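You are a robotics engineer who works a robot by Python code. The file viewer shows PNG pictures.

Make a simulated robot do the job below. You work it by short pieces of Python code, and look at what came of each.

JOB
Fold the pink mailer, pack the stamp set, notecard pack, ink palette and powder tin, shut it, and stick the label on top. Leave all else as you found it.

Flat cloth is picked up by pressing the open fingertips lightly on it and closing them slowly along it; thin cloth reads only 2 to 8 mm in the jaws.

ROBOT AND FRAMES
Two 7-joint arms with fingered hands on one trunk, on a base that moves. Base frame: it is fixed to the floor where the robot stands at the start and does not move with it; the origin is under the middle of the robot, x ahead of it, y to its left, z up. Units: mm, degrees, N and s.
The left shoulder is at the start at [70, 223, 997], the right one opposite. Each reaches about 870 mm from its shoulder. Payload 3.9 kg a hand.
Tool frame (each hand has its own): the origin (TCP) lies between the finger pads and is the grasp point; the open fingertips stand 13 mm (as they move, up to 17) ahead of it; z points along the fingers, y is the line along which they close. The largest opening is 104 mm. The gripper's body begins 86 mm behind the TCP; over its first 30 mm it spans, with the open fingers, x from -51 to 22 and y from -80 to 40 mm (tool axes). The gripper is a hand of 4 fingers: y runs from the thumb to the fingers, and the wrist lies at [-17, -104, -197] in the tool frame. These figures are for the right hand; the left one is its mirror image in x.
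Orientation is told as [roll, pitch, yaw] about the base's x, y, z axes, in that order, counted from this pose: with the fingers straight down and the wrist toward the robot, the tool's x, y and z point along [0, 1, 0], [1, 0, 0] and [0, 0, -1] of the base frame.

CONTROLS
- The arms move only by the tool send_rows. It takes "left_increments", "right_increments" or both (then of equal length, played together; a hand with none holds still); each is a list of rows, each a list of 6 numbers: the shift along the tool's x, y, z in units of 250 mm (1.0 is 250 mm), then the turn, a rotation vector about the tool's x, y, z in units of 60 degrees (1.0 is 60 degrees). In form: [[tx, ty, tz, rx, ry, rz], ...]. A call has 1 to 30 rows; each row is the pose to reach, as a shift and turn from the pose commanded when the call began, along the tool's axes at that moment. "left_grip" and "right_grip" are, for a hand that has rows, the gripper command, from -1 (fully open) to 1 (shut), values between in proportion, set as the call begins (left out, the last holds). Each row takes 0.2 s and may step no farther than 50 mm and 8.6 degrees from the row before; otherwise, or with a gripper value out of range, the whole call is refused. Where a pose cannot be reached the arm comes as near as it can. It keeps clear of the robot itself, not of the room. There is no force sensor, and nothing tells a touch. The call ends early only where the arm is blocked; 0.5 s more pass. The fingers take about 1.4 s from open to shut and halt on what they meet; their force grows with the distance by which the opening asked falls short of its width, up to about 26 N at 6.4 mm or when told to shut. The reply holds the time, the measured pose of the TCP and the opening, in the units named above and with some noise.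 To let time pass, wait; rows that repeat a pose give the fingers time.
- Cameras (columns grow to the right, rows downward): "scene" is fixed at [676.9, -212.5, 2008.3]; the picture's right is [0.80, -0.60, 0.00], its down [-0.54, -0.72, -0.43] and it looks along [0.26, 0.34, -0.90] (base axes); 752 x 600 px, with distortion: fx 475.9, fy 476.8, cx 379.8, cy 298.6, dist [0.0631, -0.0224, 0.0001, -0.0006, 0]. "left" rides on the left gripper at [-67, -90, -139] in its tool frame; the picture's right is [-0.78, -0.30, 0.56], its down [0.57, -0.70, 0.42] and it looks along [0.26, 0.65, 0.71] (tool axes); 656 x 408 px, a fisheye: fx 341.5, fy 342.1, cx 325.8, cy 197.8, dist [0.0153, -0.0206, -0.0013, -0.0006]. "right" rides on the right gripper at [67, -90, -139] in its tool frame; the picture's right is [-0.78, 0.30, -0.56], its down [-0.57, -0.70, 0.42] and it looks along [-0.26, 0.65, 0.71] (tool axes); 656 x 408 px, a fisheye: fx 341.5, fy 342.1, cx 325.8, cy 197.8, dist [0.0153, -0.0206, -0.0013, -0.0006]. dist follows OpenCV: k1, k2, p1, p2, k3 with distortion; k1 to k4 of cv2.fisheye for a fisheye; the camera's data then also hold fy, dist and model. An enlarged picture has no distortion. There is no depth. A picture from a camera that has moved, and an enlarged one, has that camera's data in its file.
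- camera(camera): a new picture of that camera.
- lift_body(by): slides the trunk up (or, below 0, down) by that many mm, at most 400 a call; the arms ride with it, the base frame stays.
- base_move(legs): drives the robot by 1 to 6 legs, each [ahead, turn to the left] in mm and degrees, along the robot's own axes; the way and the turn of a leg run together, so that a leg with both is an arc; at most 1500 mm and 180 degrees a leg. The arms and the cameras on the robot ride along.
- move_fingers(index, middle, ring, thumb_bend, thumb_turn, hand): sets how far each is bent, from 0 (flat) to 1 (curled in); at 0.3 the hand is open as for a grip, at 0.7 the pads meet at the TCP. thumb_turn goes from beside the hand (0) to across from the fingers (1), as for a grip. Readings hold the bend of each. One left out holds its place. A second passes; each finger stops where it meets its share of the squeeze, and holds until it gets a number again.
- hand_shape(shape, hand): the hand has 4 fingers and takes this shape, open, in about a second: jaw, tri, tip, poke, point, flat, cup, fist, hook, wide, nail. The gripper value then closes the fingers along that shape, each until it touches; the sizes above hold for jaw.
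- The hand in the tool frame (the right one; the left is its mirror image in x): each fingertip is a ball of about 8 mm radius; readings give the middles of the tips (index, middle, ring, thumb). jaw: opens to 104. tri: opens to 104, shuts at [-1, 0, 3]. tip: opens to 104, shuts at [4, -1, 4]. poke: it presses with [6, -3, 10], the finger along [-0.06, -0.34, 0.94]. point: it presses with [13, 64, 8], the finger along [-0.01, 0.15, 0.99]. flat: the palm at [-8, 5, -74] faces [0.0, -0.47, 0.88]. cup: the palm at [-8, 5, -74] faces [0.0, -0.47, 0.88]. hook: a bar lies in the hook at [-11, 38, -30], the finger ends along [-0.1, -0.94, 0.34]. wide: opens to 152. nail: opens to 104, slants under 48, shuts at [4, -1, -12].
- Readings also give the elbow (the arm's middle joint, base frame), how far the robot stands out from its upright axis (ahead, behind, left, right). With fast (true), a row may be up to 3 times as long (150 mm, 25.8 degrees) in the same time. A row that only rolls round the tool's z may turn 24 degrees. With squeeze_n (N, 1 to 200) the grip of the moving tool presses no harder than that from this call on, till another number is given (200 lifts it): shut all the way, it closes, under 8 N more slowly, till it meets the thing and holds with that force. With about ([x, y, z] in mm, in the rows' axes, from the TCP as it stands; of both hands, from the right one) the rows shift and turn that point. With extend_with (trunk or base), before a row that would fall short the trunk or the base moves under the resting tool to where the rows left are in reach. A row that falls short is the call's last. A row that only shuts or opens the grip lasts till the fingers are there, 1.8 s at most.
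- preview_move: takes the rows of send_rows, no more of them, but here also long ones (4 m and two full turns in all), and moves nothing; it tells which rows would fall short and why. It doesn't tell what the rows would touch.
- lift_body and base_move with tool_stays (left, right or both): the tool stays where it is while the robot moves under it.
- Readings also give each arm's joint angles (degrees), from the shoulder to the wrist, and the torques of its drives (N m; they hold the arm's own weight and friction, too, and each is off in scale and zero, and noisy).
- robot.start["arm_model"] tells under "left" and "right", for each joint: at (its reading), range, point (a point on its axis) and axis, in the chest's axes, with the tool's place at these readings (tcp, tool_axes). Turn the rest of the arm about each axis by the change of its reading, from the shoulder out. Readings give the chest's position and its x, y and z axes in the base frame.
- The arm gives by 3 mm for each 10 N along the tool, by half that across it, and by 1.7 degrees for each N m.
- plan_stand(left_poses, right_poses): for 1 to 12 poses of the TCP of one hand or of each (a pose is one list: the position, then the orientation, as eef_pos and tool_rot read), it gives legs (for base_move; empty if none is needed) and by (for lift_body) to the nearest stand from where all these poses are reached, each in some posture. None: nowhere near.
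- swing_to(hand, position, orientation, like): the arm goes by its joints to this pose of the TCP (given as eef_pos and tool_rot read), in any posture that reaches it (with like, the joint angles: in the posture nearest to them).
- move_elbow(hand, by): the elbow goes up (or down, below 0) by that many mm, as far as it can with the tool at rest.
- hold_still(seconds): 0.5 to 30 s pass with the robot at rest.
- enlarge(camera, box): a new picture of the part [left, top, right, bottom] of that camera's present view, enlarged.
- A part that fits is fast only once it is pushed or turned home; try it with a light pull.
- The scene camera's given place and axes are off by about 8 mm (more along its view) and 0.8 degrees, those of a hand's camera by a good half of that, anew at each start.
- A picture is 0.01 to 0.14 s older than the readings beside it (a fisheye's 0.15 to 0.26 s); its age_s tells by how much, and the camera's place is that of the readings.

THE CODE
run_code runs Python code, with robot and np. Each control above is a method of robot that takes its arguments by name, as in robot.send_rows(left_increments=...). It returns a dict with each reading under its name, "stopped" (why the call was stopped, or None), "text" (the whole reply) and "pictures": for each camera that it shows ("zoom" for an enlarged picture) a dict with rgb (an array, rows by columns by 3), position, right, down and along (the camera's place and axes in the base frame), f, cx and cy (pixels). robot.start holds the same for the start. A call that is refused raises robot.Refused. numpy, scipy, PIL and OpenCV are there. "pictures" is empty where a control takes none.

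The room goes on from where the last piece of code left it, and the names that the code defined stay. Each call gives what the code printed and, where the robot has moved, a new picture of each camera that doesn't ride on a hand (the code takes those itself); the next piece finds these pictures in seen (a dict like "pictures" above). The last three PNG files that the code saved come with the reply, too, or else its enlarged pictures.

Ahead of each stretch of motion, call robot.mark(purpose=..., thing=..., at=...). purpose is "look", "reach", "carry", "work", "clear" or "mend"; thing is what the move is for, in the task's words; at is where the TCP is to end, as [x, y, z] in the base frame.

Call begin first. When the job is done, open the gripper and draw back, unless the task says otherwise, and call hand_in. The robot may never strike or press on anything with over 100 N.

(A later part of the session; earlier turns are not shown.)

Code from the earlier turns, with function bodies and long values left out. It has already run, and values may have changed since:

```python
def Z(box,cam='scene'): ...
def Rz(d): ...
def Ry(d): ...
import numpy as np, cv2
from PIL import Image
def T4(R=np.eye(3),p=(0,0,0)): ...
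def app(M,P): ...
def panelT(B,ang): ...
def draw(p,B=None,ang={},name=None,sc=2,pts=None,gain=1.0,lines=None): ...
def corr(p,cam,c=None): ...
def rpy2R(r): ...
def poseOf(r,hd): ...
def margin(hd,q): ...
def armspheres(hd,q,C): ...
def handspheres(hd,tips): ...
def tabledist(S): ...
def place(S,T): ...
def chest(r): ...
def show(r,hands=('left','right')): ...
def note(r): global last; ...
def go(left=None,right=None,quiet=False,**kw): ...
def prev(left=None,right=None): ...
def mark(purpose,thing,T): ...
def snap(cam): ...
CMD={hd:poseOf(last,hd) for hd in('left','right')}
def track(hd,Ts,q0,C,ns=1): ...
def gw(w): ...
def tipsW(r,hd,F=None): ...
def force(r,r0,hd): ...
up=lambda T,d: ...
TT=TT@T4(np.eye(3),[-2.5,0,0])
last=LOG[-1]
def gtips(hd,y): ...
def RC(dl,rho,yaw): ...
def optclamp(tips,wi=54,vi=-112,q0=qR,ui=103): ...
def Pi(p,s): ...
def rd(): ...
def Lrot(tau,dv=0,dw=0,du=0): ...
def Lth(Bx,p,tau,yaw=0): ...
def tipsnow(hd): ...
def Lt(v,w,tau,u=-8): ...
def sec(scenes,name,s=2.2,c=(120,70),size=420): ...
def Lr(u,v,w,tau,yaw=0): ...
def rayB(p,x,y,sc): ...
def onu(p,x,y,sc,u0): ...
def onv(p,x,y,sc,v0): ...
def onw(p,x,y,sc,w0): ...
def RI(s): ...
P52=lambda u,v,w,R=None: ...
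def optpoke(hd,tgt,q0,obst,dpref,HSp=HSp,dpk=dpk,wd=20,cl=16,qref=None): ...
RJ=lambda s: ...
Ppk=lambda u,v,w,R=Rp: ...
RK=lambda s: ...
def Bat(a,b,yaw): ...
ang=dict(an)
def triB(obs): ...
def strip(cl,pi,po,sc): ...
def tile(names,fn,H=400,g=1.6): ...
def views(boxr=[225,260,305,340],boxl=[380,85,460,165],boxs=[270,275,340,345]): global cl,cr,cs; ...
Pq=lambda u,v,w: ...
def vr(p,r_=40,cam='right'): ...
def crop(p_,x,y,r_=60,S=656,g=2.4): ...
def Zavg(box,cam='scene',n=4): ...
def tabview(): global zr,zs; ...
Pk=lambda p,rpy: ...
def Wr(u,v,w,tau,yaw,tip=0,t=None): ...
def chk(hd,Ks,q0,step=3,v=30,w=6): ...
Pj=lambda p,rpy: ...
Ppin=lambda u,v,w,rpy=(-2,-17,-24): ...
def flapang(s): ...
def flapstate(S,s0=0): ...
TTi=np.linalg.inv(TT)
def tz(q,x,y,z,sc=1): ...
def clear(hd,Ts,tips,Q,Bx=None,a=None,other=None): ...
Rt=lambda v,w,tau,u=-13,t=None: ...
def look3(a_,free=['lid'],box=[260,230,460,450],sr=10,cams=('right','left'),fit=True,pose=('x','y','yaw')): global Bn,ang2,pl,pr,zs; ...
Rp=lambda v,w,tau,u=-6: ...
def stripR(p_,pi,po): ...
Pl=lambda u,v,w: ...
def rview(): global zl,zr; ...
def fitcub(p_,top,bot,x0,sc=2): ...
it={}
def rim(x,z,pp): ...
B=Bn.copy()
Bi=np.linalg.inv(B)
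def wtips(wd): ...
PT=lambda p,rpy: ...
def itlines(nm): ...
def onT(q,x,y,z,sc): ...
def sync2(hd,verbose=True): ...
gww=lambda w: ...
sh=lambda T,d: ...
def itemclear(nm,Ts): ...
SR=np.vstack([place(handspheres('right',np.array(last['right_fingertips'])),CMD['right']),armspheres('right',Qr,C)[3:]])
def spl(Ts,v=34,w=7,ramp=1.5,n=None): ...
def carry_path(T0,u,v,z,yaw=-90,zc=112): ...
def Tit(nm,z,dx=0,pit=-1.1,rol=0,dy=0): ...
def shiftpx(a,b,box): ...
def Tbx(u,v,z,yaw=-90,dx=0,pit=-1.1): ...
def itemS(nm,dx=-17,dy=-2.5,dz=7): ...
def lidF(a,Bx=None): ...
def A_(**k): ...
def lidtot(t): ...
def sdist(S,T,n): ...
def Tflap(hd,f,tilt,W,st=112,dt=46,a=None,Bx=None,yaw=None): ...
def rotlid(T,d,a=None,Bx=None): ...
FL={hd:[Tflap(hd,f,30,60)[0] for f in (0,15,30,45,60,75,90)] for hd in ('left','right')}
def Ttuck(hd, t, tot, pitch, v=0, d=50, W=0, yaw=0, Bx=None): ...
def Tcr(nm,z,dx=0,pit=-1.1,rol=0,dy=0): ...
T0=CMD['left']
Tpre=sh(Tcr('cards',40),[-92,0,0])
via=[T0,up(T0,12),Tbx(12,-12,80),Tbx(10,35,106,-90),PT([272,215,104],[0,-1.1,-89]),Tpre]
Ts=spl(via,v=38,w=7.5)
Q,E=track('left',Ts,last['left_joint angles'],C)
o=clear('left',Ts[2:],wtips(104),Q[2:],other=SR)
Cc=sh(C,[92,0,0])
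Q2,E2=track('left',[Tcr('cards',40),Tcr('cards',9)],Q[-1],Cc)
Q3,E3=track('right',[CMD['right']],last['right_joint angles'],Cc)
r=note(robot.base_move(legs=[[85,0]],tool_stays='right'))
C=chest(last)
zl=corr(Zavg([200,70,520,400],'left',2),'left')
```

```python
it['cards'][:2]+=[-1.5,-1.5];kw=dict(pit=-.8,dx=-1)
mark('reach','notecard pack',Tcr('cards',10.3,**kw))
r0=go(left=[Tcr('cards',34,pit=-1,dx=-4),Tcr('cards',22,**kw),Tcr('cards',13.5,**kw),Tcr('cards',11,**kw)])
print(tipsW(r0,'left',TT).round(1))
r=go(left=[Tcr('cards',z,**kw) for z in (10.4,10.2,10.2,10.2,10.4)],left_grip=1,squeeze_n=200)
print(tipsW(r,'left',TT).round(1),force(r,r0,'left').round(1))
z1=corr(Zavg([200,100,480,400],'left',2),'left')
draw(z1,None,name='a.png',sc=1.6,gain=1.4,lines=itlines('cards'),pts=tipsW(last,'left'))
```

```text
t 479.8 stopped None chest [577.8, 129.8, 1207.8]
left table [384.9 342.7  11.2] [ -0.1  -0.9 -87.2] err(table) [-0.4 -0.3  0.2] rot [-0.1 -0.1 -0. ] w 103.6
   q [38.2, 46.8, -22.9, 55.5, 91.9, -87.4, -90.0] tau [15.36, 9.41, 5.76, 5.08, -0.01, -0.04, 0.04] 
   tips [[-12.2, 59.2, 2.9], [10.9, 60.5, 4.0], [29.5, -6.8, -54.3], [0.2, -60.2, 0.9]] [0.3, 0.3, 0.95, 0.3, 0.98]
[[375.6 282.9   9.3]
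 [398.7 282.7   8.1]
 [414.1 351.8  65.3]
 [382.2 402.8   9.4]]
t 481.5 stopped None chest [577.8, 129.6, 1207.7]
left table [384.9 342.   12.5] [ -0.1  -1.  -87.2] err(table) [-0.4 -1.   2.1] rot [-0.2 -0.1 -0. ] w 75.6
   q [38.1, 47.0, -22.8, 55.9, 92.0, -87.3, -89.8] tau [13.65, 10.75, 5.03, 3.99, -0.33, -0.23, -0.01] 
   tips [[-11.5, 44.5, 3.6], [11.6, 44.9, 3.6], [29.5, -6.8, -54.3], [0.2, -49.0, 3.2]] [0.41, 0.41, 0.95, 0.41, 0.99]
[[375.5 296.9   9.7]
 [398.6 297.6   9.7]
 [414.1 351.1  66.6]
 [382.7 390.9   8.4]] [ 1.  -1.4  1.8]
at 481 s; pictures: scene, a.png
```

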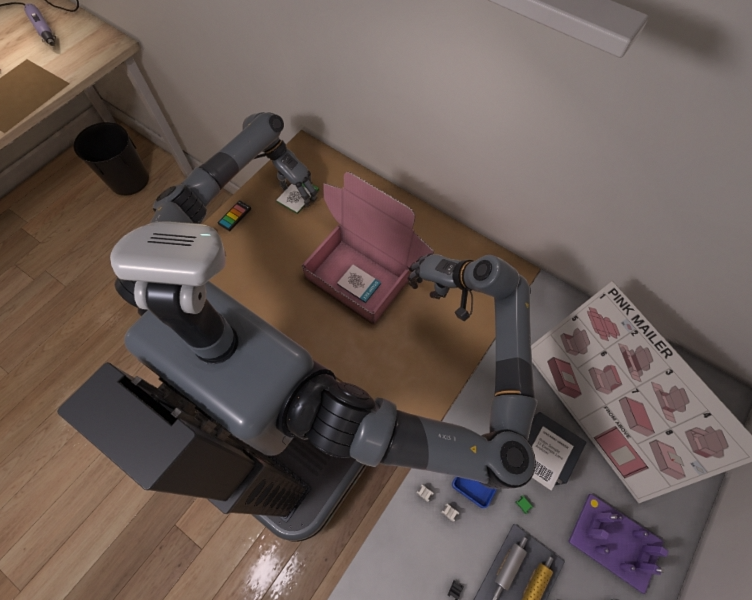

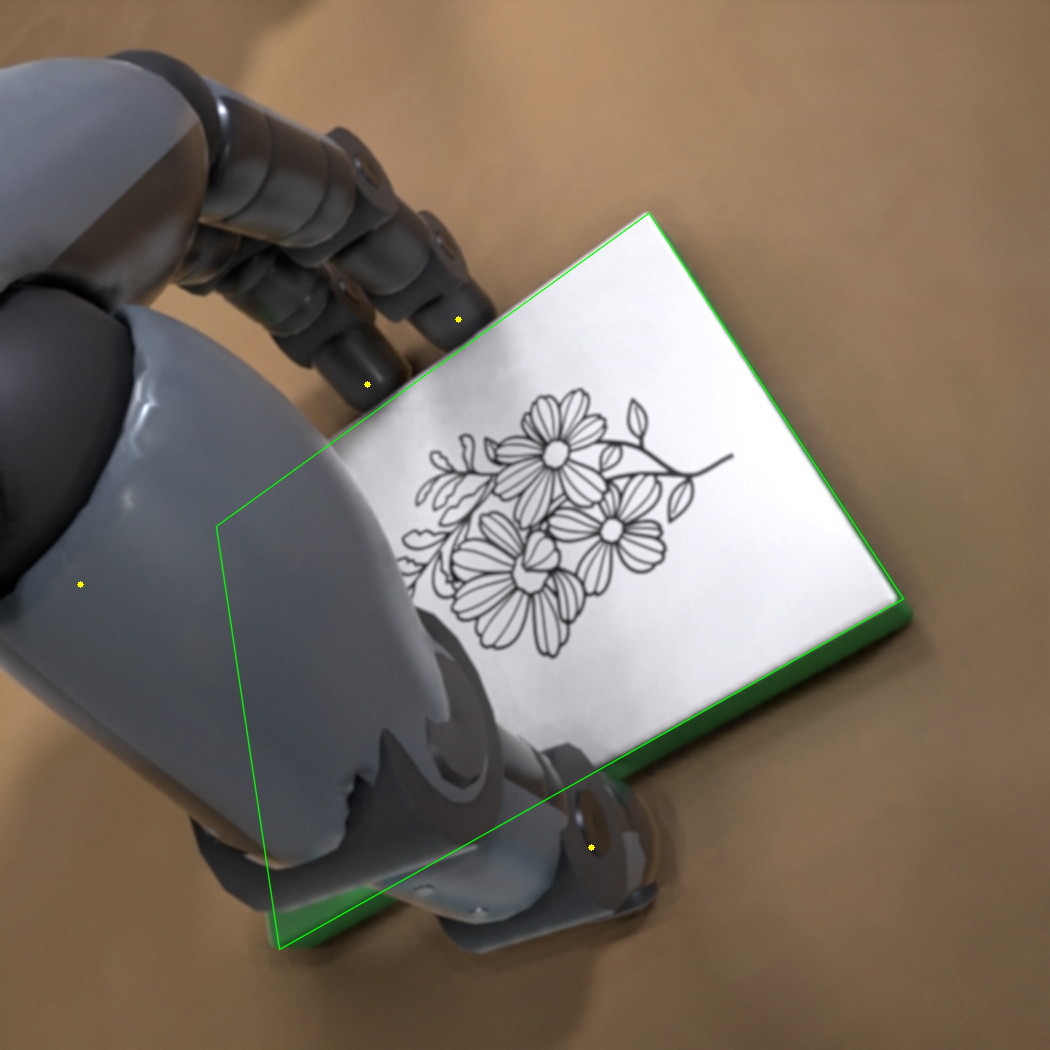

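```python
mark('carry','notecard pack',Tbx(2,-15,21))
Ts=[Tcr('cards',z,**kw) for z in (11.4,12.8,15,19)]+spl([Tcr('cards',19,**kw),PT([370,340,32],[0,-.8,-87.5]),PT([318,322,48],[0,-.8,-88])],v=26,ramp=1.5)
r=go(left=Ts)
z2=Z([200,100,480,400],'left');print(shiftpx(z1,z2,(290,230,480,430)))
Image.fromarray(np.clip(np.hstack([z1['rgb'],z2['rgb']])*1.5,0,255).astype(np.uint8)).save('a.png')
```

```text
t 483.8 stopped None chest [578.3, 130.2, 1207.7]
left table [318.7 322.2  47.9] [ -0.3  -0.7 -87.7] err(table) [ 0.7  0.2 -0.1] rot [ 0.1 -0.3 -0.3] w 72.2
   q [20.2, 57.0, -15.2, 86.8, 96.2, -85.6, -76.4] tau [11.94, 11.66, 8.21, 5.17, 0.14, 0.03, 0.14] 
   tips [[-11.4, 43.0, 4.2], [11.1, 43.4, 3.7], [29.1, -4.4, -64.2], [0.9, -44.6, 3.1]] [0.43, 0.42, 1.0, 0.43, 0.99]
[-1.6 -0.7]
at 484 s; pictures: scene, a.png
```

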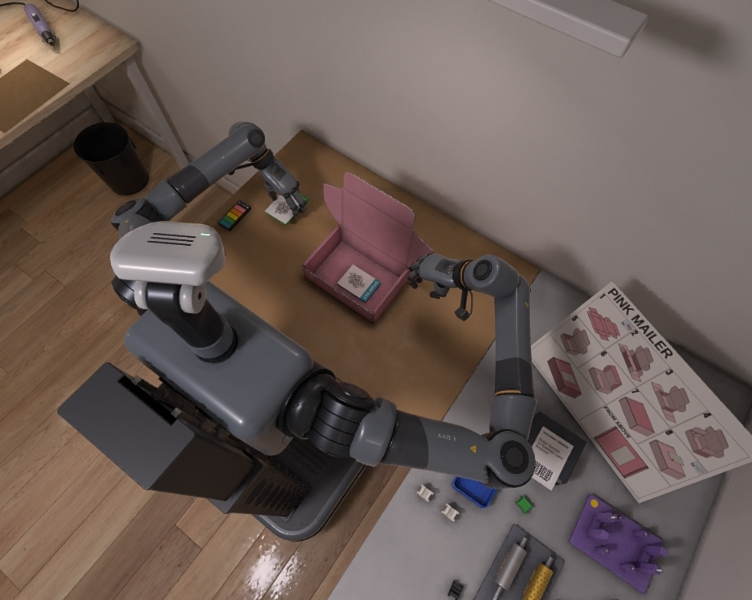

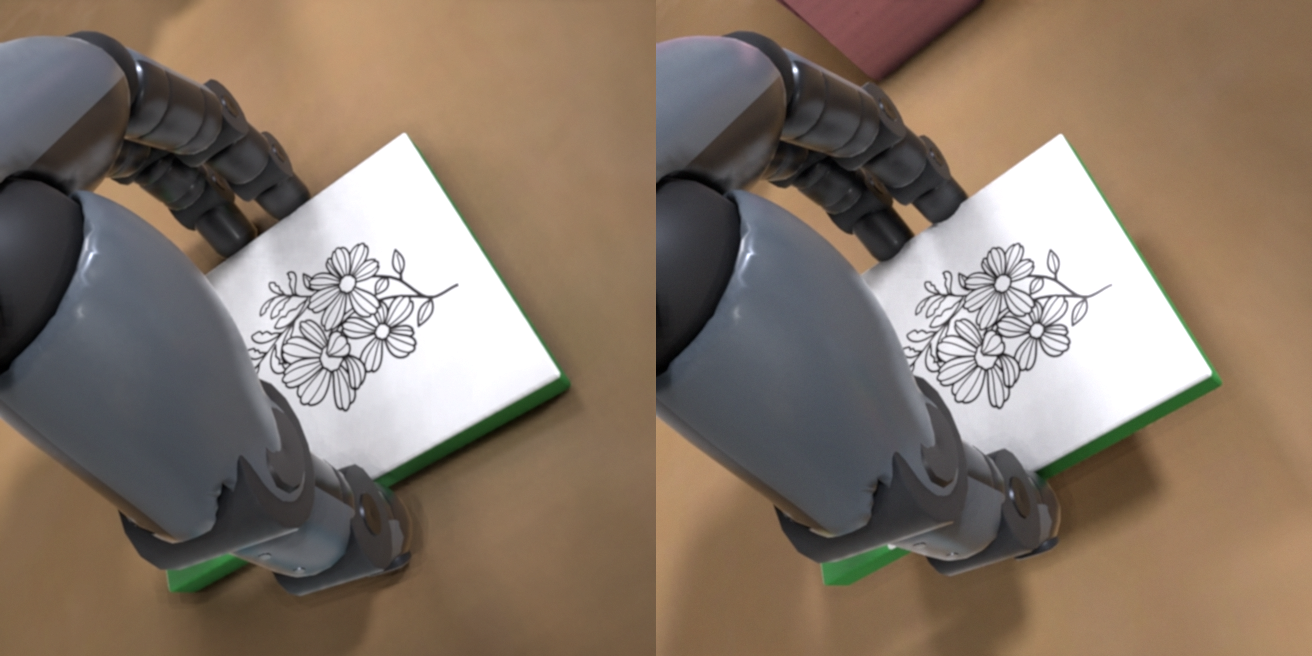

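```python
def itemS(nm,dx=0,dy=0,dz=7):
    x=it[nm]
    if nm=='tin': P=[[x[2]*np.cos(a)+dx,x[2]*np.sin(a)+dy,dz,5] for a in np.linspace(0,6.28,12)]
    else: P=[[i*x[3]/2+dx,j*x[4]/2+dy,dz,5] for i in (-1,-.5,0,.5,1) for j in (-1,-.5,0,.5,1)]
    return np.array(P,float)
Qr=np.array(last['right_joint angles']);SR=np.vstack([place(handspheres('right',np.array(last['right_fingertips'])),CMD['right']),armspheres('right',Qr,C)[3:]])
via=[CMD['left'],PT([275,275,80],[0,-.8,-89]),PT([260,210,104],[0,-.8,-90]),Tbx(0,40,104,pit=-.8),Tbx(1,-14,80,pit=-.8),Tbx(1,-18,28,pit=-.8)]
Tc=spl(via,v=34,w=7.2,ramp=2)+[Tbx(1,-18,22.5,pit=-.8),Tbx(1,-18,20.3,pit=-.8)];print(len(Tc))
Q,E=track('left',Tc,last['left_joint angles'],C);print(Q[-1].round(),E.max(0))
o=clear('left',Tc,np.array(last['left_fingertips']),Q,other=SR);itemclear('cards',Tc[:-2]);prev(left=Tc)
if o[0]>6 and E.max()<.1:
    r=go(left=Tc)
    zs=corr(Zavg([290,215,430,335],'scene',2),'scene');draw(zs,B,ang,name='a.png',sc=1.3,gain=1.5)
    pl=corr(snap('left'),'left');draw(pl,None,name='b.png',sc=1.6,gain=1.4)
```

```text
16
[ 25.  39. -43. 112.  69. -68. -38.] 1.526785762251446e-05
left box 9 ('base', 15, 3) table 10 clutter 450 other 110 jm 23
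item [(15, 'base', 13), (18, 'iL', 7), (18, 'rL', 5), (19, 'B', 12)]
every row is in reach
t 487.3 stopped None chest [578.0, 129.5, 1207.1]
left table [258.4   3.9  25.8] [  0.   -0.7 -90.6] err(table) [ 1.  -0.9  3.8] rot [ 0.1 -0.   0. ] w 72.2
   q [26.0, 39.4, -43.3, 112.1, 69.4, -68.6, -37.8] tau [10.0, 3.76, 5.04, 5.01, -0.36, 0.14, 0.1] 
   tips [[-11.4, 43.0, 4.2], [11.1, 43.4, 3.7], [29.1, -4.4, -64.2], [0.5, -44.9, 2.5]] [0.43, 0.43, 1.0, 0.43, 0.99]
at 487 s; pictures: scene, a.png, b.png
```

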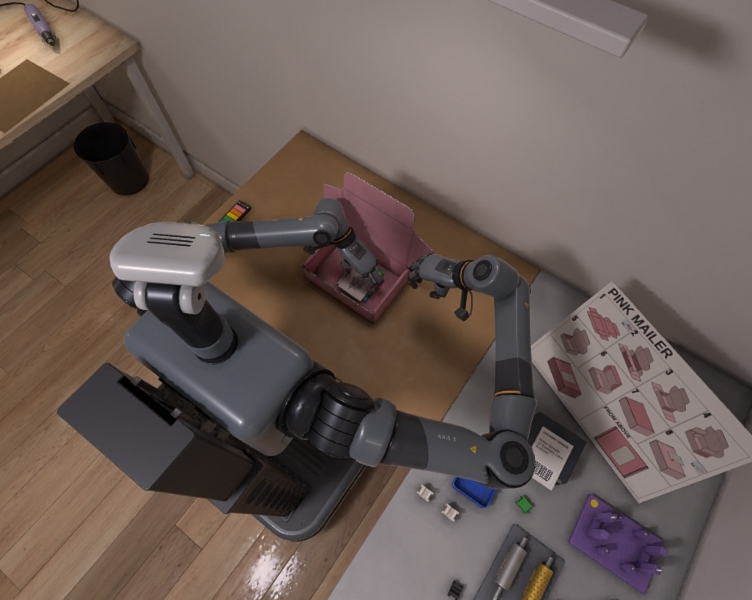

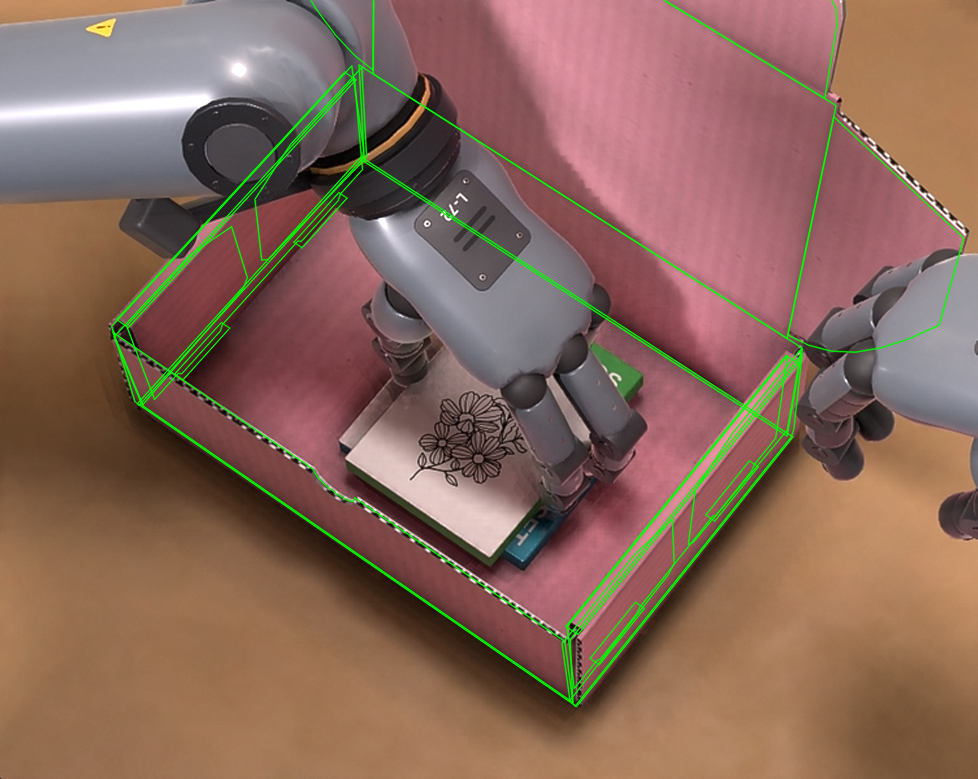

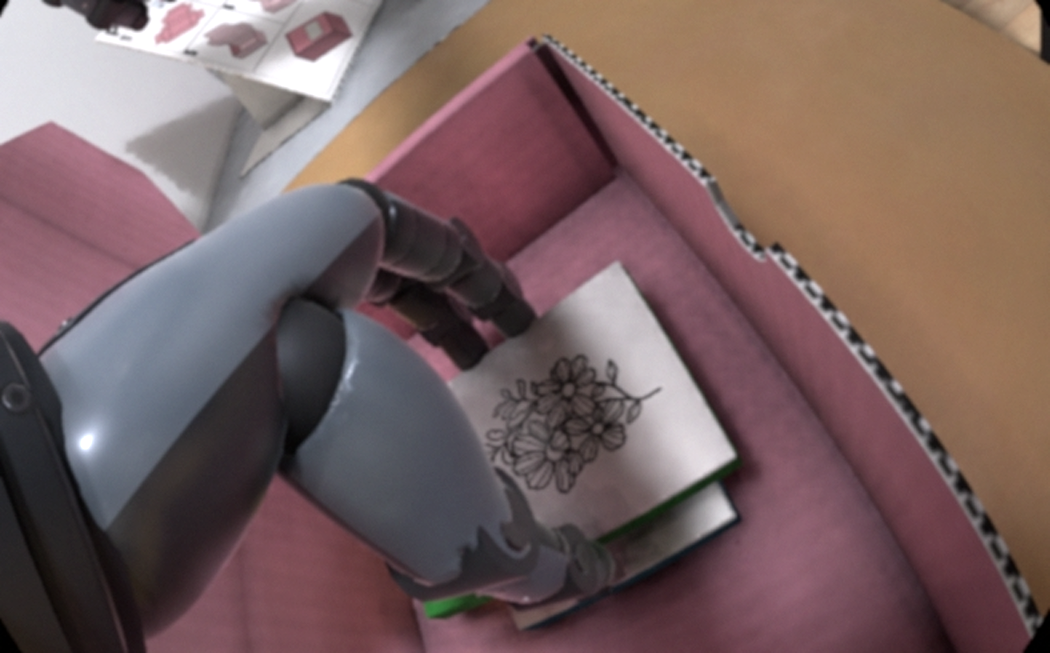

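```python
it['pal'][0]=215
T0=CMD['left']
via=[up(T0,4.5),Tbx(0,-12,80,pit=-.8),Tbx(-4,45,104,pit=-.8),PT([242,225,100],[0,-.8,-89]),Tcr('pal',52,dy=30,pit=-.8),Tcr('pal',36,pit=-.8)]
Ts=[up(T0,2.5),up(T0,4)]+spl(via,v=40,w=7.5);print(len(Ts))
Q,E=track('left',Ts,last['left_joint angles'],C);print(Q[-1].round(),E.max(0))
tt=gtips('left',54);tt[2]=last['left_fingertips'][2]
o=clear('left',Ts,tt,Q,other=SR);prev(left=Ts)
if o[0]>4 and E.max()<.1:
    mark('reach','ink palette',Tcr('pal',10.3))
    r=go(left=Ts,left_grip=gw(90))
    zl=corr(Zavg([200,90,520,400],'left',2),'left')
    draw(zl,None,name='a.png',sc=1.7,gain=1.4,lines=itlines('pal')+itlines('tin'),pts=tipsW(last,'left'))
    zs=corr(Zavg([290,215,430,335],'scene',3),'scene');draw(zs,B,ang,name='b.png',sc=1.2,gain=1.5)
```

```text
17
[ -0.  68.  -1.  86. 106. -89. -93.] 2.3250546501543315e-05
left box 12 ('base', 0, 0) table 13 clutter 446 other 109 jm 21
every row is in reach
t 491.2 stopped None chest [578.4, 131.1, 1207.4]
left table [214.3 447.2  37.1] [ -0.1  -0.8 -88.1] err(table) [-0.7  0.8  1.1] rot [ 0.  -0.1  0.3] w 89.9
   q [-0.6, 66.8, 0.0, 86.4, 104.7, -89.7, -92.8] tau [7.77, 14.2, 7.8, 3.31, -0.12, -0.04, 0.02] 
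   tips [[-11.8, 53.5, 4.0], [10.9, 53.2, 4.5], [30.2, -6.9, -53.7], [-0.3, -53.7, 2.8]] [0.35, 0.35, 0.95, 0.36, 0.98]
at 491 s; pictures: scene, a.png, b.png
```

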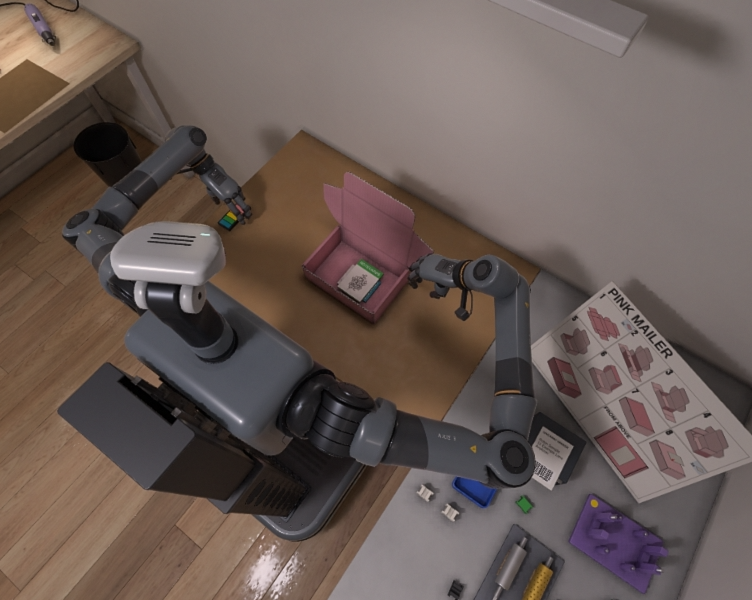

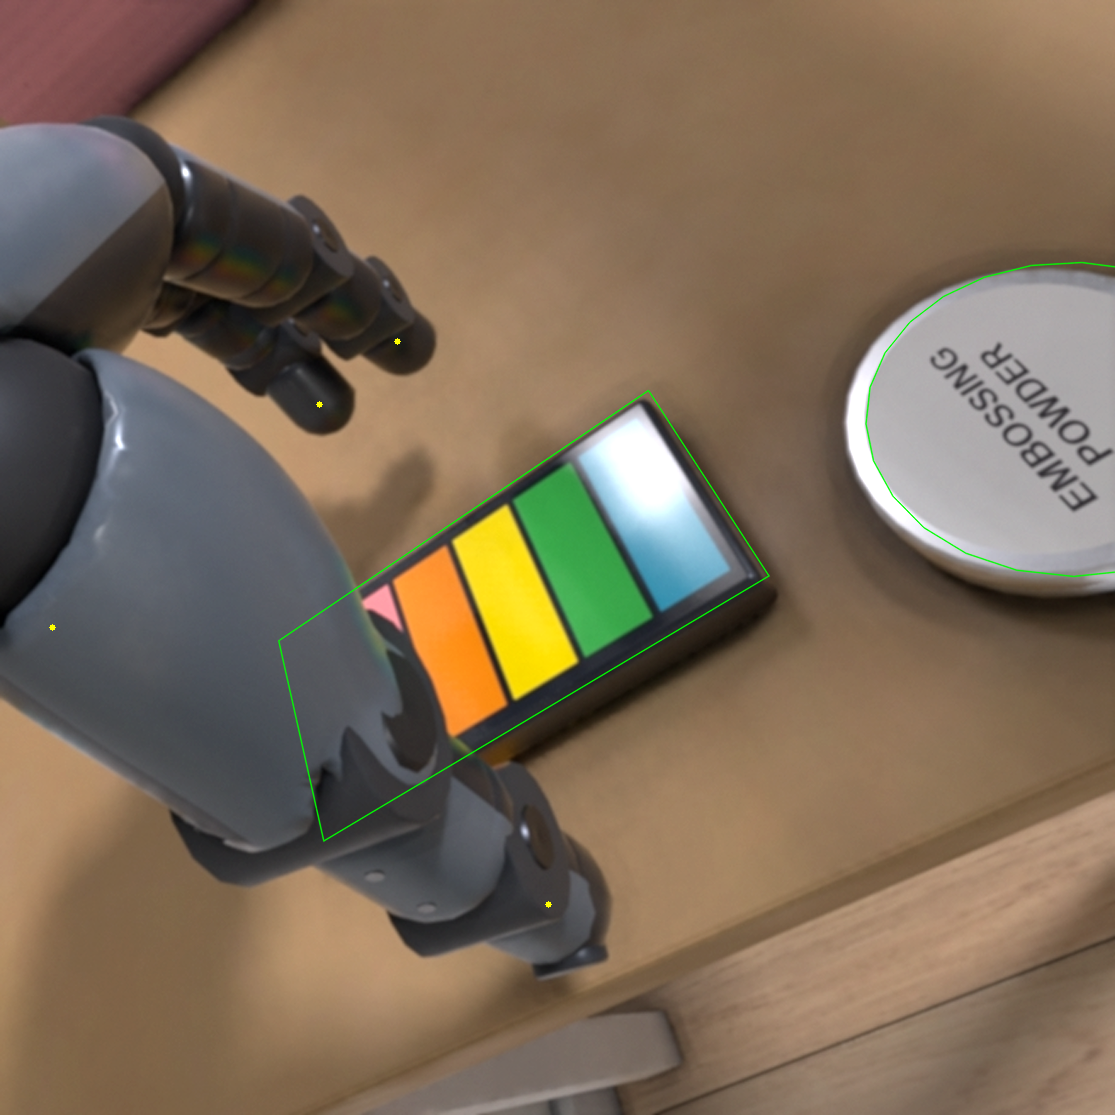

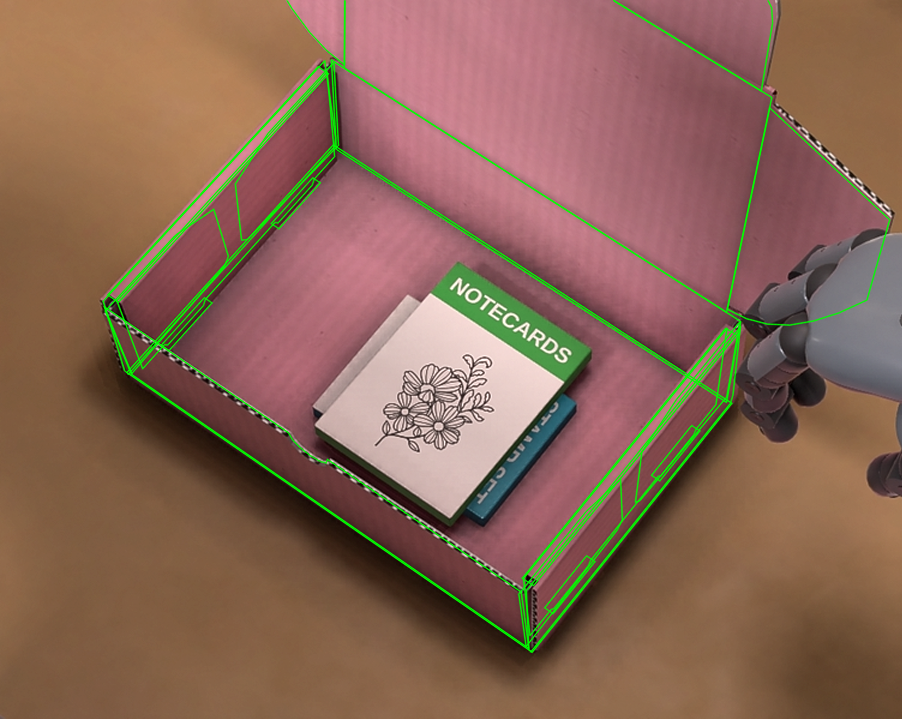

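```python
it['pal'][:2]+=[1,.5];it['tin'][0]+=3;kw=dict(pit=-.6)
r0=go(left=[Tcr('pal',z,**kw) for z in (30,19,13,11.3)],left_grip=gw(58))
print(tipsW(r0,'left',TT).round(1))
r=go(left=[Tcr('pal',z,**kw) for z in (11.3,11.3,11.4,11.6)],left_grip=1,squeeze_n=18)
print(tipsW(r,'left',TT).round(1),force(r,r0,'left').round(1))
z1=corr(Zavg([220,130,460,380],'left',2),'left')
draw(z1,None,name='a.png',sc=1.4,gain=1.5,lines=itlines('pal'),pts=tipsW(last,'left'))
```

```text
t 492.5 stopped None chest [578.6, 130.3, 1206.9]
left table [216.2 446.8  13.2] [ -0.1  -0.6 -88.2] err(table) [ 0.2 -0.1  1.9] rot [ 0.  -0.1  0.4] w 56.5
   q [1.2, 64.5, -2.7, 83.4, 102.3, -88.6, -94.7] tau [7.42, 13.02, 7.03, 2.89, -0.25, 0.14, -0.08] 
   tips [[-10.4, 36.3, 3.9], [11.3, 37.3, 4.3], [30.2, -6.9, -53.7], [0.6, -36.5, 3.3]] [0.48, 0.48, 0.95, 0.49, 1.0]
[[206.9 410.2   9.7]
 [228.7 409.8   9.3]
 [246.3 455.2  66.8]
 [215.7 483.3   9.5]]
t 493.8 stopped None chest [579.0, 130.5, 1206.8]
left table [216.  448.1  12. ] [ -0.1  -0.7 -88.2] err(table) [0.  1.2 0.4] rot [-0.1 -0.1  0.4] w 40.5
   q [1.1, 64.6, -2.6, 83.4, 102.4, -88.6, -94.8] tau [7.28, 13.12, 7.17, 3.99, 0.2, 0.09, 0.07] 
   tips [[-8.5, 25.4, 3.4], [11.1, 24.8, 2.4], [30.0, -7.0, -54.8], [0.4, -32.5, 2.6]] [0.57, 0.57, 0.96, 0.53, 1.0]
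[[208.3 422.4   8.9]
 [227.9 423.6   9.9]
 [245.9 456.7  66.7]
 [215.4 480.6   9. ]] [ 0.2  1.8 -1.6]
at 494 s; pictures: scene, a.png
```

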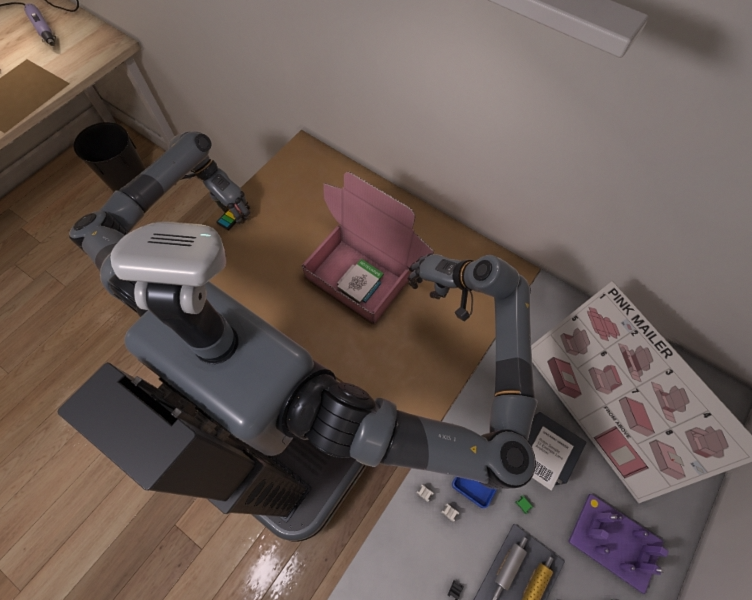

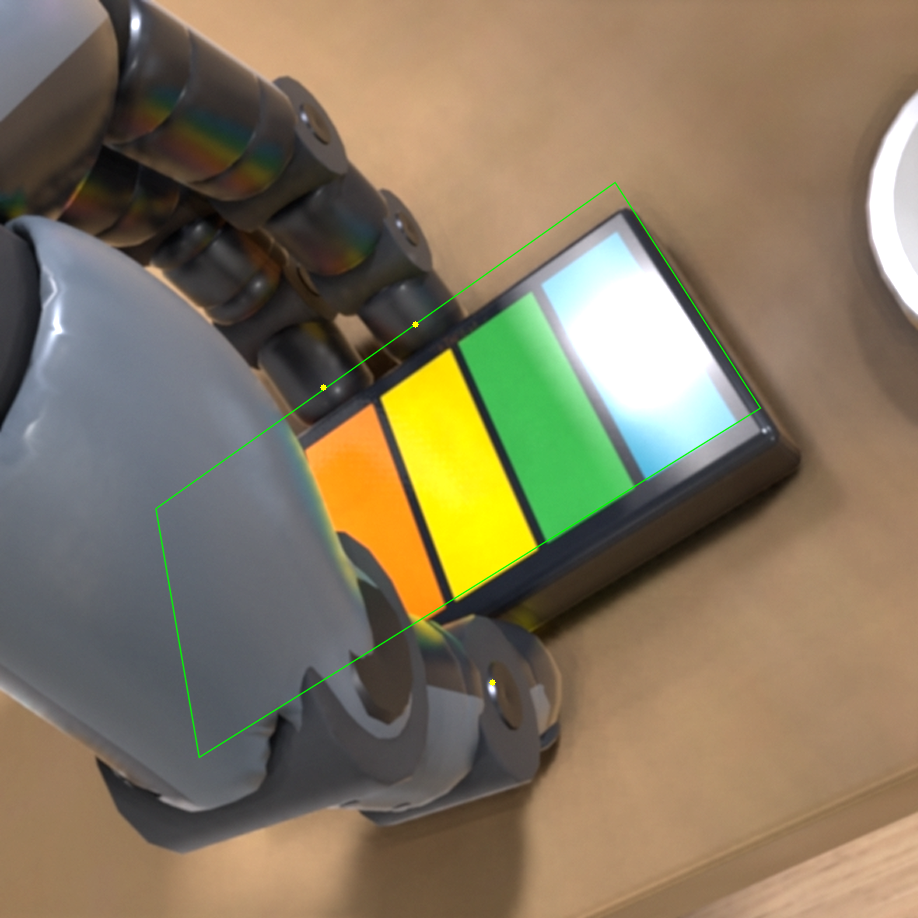

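```python
mark('carry','ink palette',Tbx(1,-21,32))
T0=CMD['left']
via=[up(T0,6),sh(T0,[3,-12,26]),PT([232,340,66],[0,-.6,-89]),PT([250,215,104],[0,-.6,-90]),Tbx(-1,40,104,pit=-.6),Tbx(1,-17,82,pit=-.6),Tbx(1,-21,40,pit=-.6)]
Tc=[up(T0,1.2),up(T0,3),up(T0,6)]+spl(via,v=34,w=7.2,ramp=2)+[Tbx(1,-21,34.5,pit=-.6),Tbx(1,-21,32,pit=-.6)];print(len(Tc))
Q,E=track('left',Tc,last['left_joint angles'],C);print(Q[-1].round(),E.max(0))
o=clear('left',Tc[3:],np.array(last['left_fingertips']),Q[3:],other=SR);itemclear('pal',Tc[:-2])
if o[0]>6 and E.max()<.1:
    r=go(left=Tc[:5],quiet=True);print(r['left_gripper_width'],app(TTi,r['left_eef_pos']).round(1))
    if r['left_gripper_width']>33:
        r=go(left=Tc[5:])
    zs=corr(Zavg([290,215,430,335],'scene',2),'scene');draw(zs,B,ang,name='a.png',sc=1.3,gain=1.5)
    pl=corr(snap('left'),'left');draw(pl,None,name='b.png',sc=1.6,gain=1.4)
```

```text
23
[ 26.  40. -43. 113.  70. -69. -37.] 1.8327096626655698e-05
left box 20 ('sL', 11, 3) table 14 clutter 455 other 114 jm 22
item [(18, 'rL', 13), (18, 'rL', 14), (23, 'rL', 12), (25, 'B', 19)]
37.1 [219.3 427.8  42.5]
t 499.3 stopped None chest [577.7, 129.3, 1208.0]
left table [256.2   0.3  36.4] [  0.1  -0.7 -90.6] err(table) [-1.2 -1.4  2.7] rot [-0.1  0.1  0. ] w 36.6
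   q [26.5, 39.7, -43.0, 113.7, 69.5, -69.3, -36.4] tau [11.06, 2.86, 5.77, 5.27, -0.45, 0.44, 0.06] 
   tips [[-8.6, 24.8, 4.0], [11.6, 24.4, 4.0], [30.3, -3.1, -63.8], [1.1, -30.8, 3.7]] [0.57, 0.57, 1.0, 0.57, 1.0]
at 499 s; pictures: scene, a.png, b.png
```

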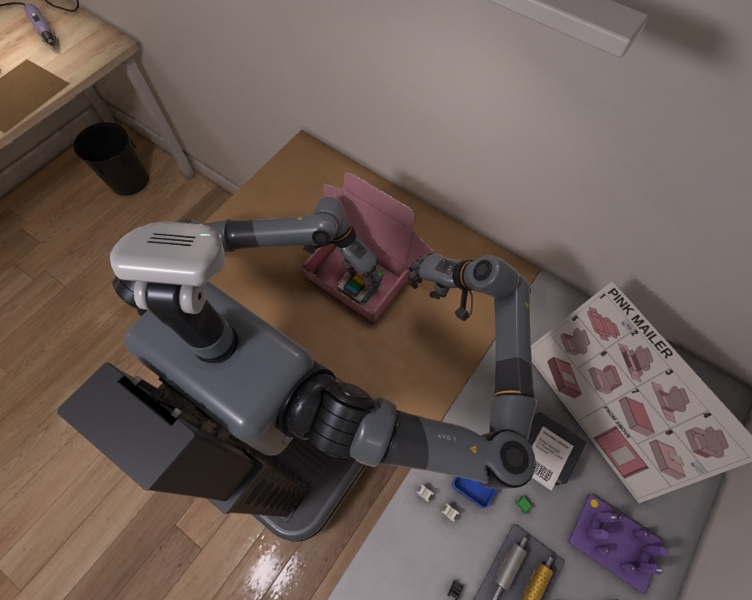

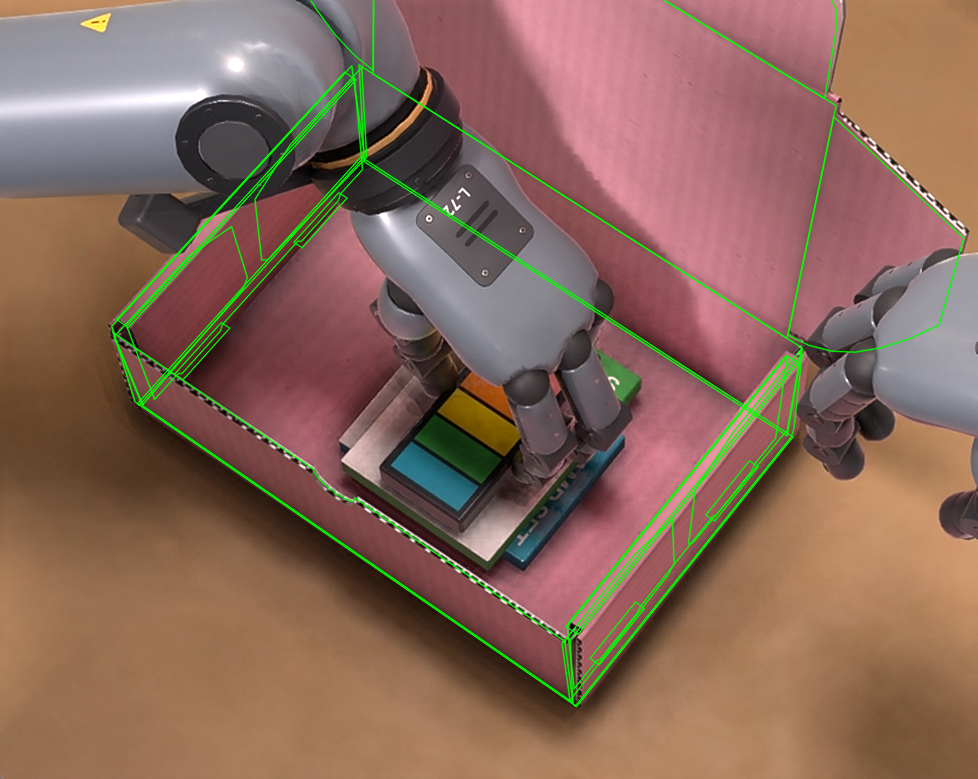

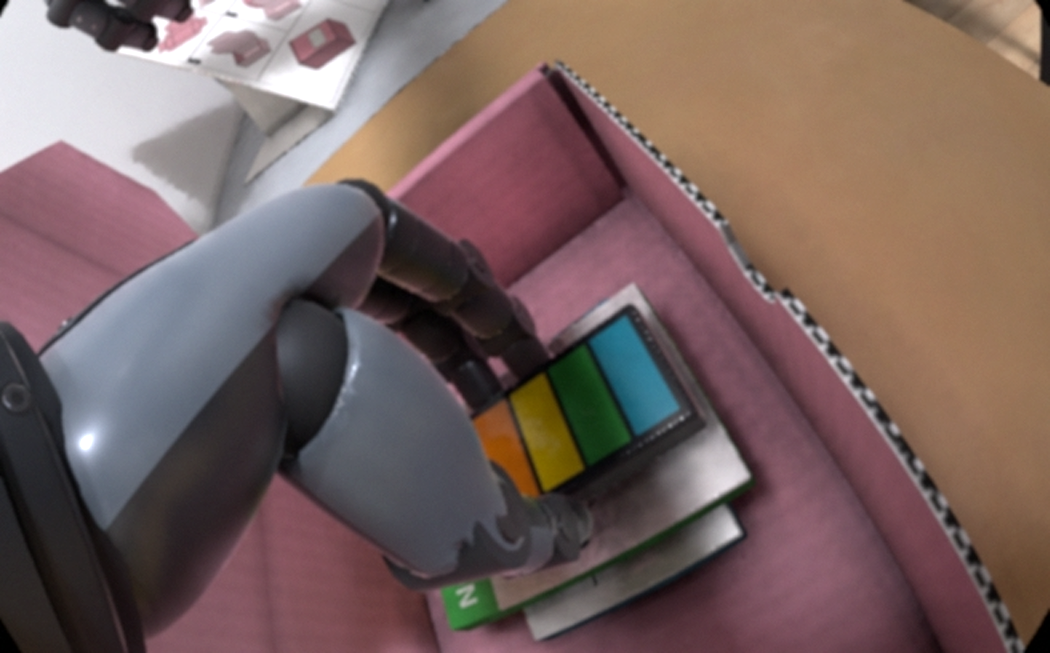

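```python
def Ttin(z,yaw=-17): x=it['tin'];return PT([x[0],x[1],z],[0,-.6,yaw])
T0=CMD['left']
via=[up(T0,5),Tbx(0,-14,84,pit=-.6),Tbx(-10,50,104,-86,pit=-.6),PT([205,230,98],[0,-.6,-62]),sh(Ttin(54,-24),[14,-40,0]),Ttin(36)]
Ts=[up(T0,2),up(T0,4)]+spl(via,v=40,w=7.5);print(len(Ts))
Q,E=track('left',Ts,last['left_joint angles'],C);print(Q[-1].round(),E.max(0))
tt=gtips('left',44);tt[2]=[30,-7,-54]
o=clear('left',Ts,tt,Q,other=SR);prev(left=Ts)
# the placing that follows
via2=[Ttin(12),Ttin(30),PT([165,340,70],[0,-.6,-17]),PT([225,200,102],[0,-.6,-17]),Tbx(-3,82,100,-17,pit=-.6),Tbx(-2,71,76,-17,pit=-.6),Tbx(-2,71,12,-17,pit=-.6)]
T2=spl(via2);Q2,E2=track('left',T2,Q[-1],C);print(Q2[-1].round(),E2.max());clear('left',T2[1:-1],tt,Q2[1:-1],other=SR)
if o[0]>4 and E.max()<.1 and E2.max()<.1:
    mark('reach','powder tin',Ttin(11.5))
    r=go(left=Ts,left_grip=gw(70))
    zl=corr(Zavg([220,110,500,400],'left',2),'left')
    draw(zl,None,name='a.png',sc=1.5,gain=1.3,lines=itlines('tin'),pts=tipsW(last,'left'))
    zs=corr(Zavg([290,215,430,335],'scene',3),'scene');draw(zs,B,ang,name='b.png',sc=1.2,gain=1.5)
```

```text
17
[-48.  50.  28. 122.  76. -51. -29.] 0.0003190170410427513
left box 17 ('rL', 8, 0) table 24 clutter 448 other 106 jm 10
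every row is in reach
[ -0.  39. -40. 126.   8. -66.  36.] 0.013612886602853536
left box 4 ('iL', 14, 24) table 13 clutter 520 other 206 jm 1
t 503.3 stopped None chest [578.4, 130.2, 1207.3]
left table [117.7 467.   37.3] [  0.   -0.6 -16.9] err(table) [-0.6  2.5  1.3] rot [-0.  0. -0.] w 71.4
   q [-47.2, 47.9, 29.1, 122.6, 75.9, -52.6, -29.3] tau [-0.27, 7.9, 7.64, 5.21, -0.5, 0.77, 0.14] 
   tips [[-10.8, 42.5, 4.2], [11.0, 43.1, 3.6], [30.4, -8.4, -54.2], [-0.8, -43.2, 2.9]] [0.43, 0.43, 0.95, 0.43, 0.99]
at 503 s; pictures: scene, a.png, b.png
```

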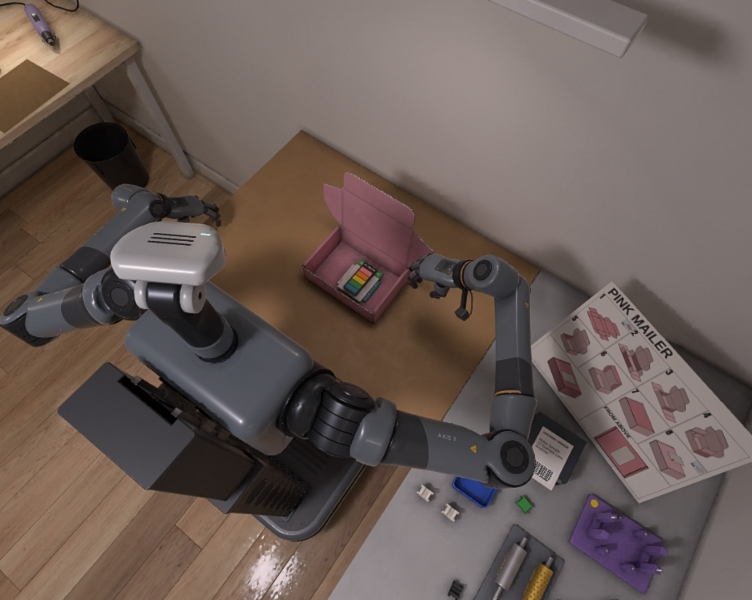

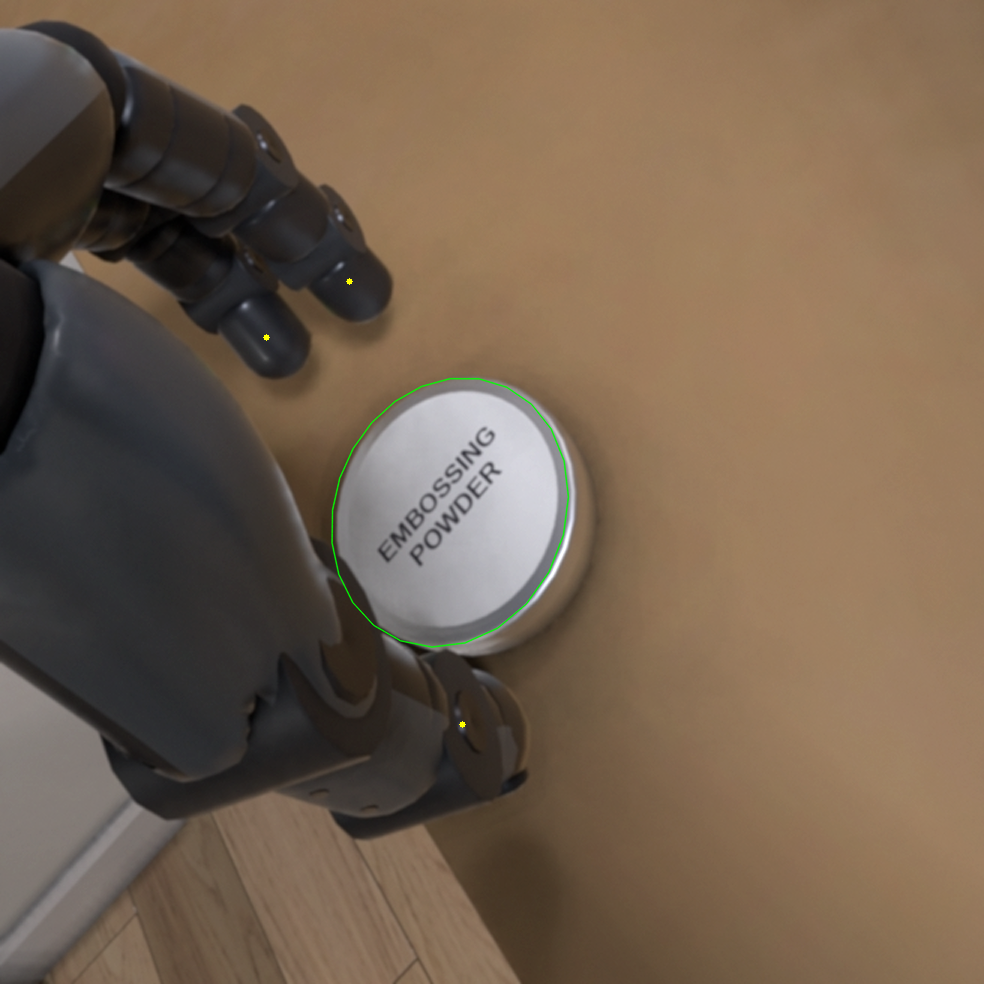

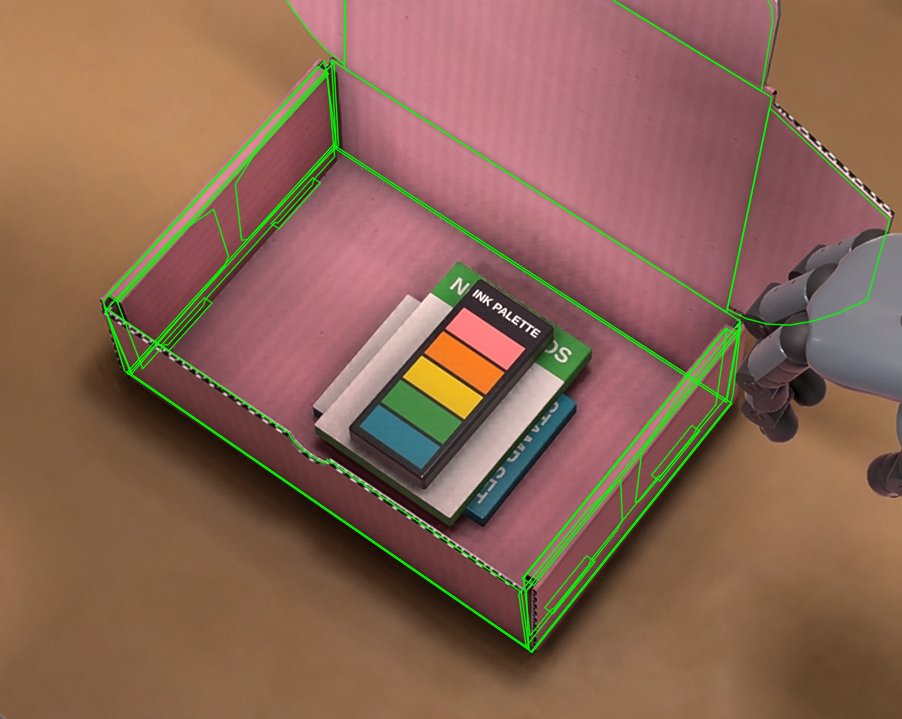

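```python
it['tin'][:2]+=[-.5,-1]
r0=go(left=[Ttin(z) for z in (30,19,13,11.2)],quiet=True)
print(tipsW(r0,'left',TT).round(1))
r=go(left=[Ttin(z) for z in (11.2,11.2,11.3,11.5)],left_grip=1,squeeze_n=14)
print(tipsW(r,'left',TT).round(1),force(r,r0,'left').round(1))
z1=corr(Zavg([220,130,460,380],'left',2),'left')
draw(z1,None,name='a.png',sc=1.3,gain=1.4,lines=itlines('tin'),pts=tipsW(last,'left'))
T0=CMD['left']
via=[up(T0,6),sh(T0,[8,-10,26]),PT([205,345,58],[0,-.6,-19]),PT([256,205,97],[0,-.6,-22]),Tbx(0,84,95,-18,pit=-.6),Tbx(-2,70,72,-17,pit=-.6),Tbx(-2,70,20,-17,pit=-.6)]
Tc=[up(T0,1.2),up(T0,3),up(T0,6)]+spl(via,v=34,w=7.2,ramp=2)+[Tbx(-2,70,14.5,-17,pit=-.6),Tbx(-2,70,12,-17,pit=-.6)];print(len(Tc))
Q,E=track('left',Tc,last['left_joint angles'],C);print(Q[-1].round(),Q[:,3].max(),E.max(0))
o=clear('left',Tc[3:-2],np.array(last['left_fingertips']),Q[3:-2],other=SR);itemclear('tin',Tc[:-3]);prev(left=Tc)
```

```text
[[155.7 442.7   7.3]
 [161.6 463.7   7.5]
 [118.5 497.2  65.1]
 [ 76.7 477.4   7.6]]
t 505.6 stopped None chest [578.0, 129.8, 1207.3]
left table [117.9 465.5  11.3] [ -0.   -0.5 -17.1] err(table) [ 0.1  2.  -0.2] rot [ 0.1 -0.   0. ] w 47.2
   q [-45.8, 47.1, 25.3, 120.3, 74.0, -50.5, -30.5] tau [-0.26, 7.57, 6.75, 4.88, -0.35, 0.46, -0.06] 
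   tips [[-10.4, 30.8, 3.9], [10.6, 27.9, 4.0], [30.4, -8.4, -54.2], [-0.1, -35.9, 3.3]] [0.52, 0.54, 0.95, 0.49, 1.0]
[[144.3 446.5   7.7]
 [147.7 467.4   7.5]
 [118.3 497.1  65.4]
 [ 83.6 475.9   7.7]] [ 0.6  0.4 -1.9]
22
[ -1.  37. -39. 125.   7. -66.  35.] 136.94993253036264 0.0002292761574445726
left box 3 ('iL', 16, 2) table 10 clutter 518 other 207 jm 7
item [(9, 'rL', 15), (10, 'iL', 14), (10, 'iL', 16), (13, 'iL', 17)]
every row is in reach
at 506 s; pictures: scene, a.png
```

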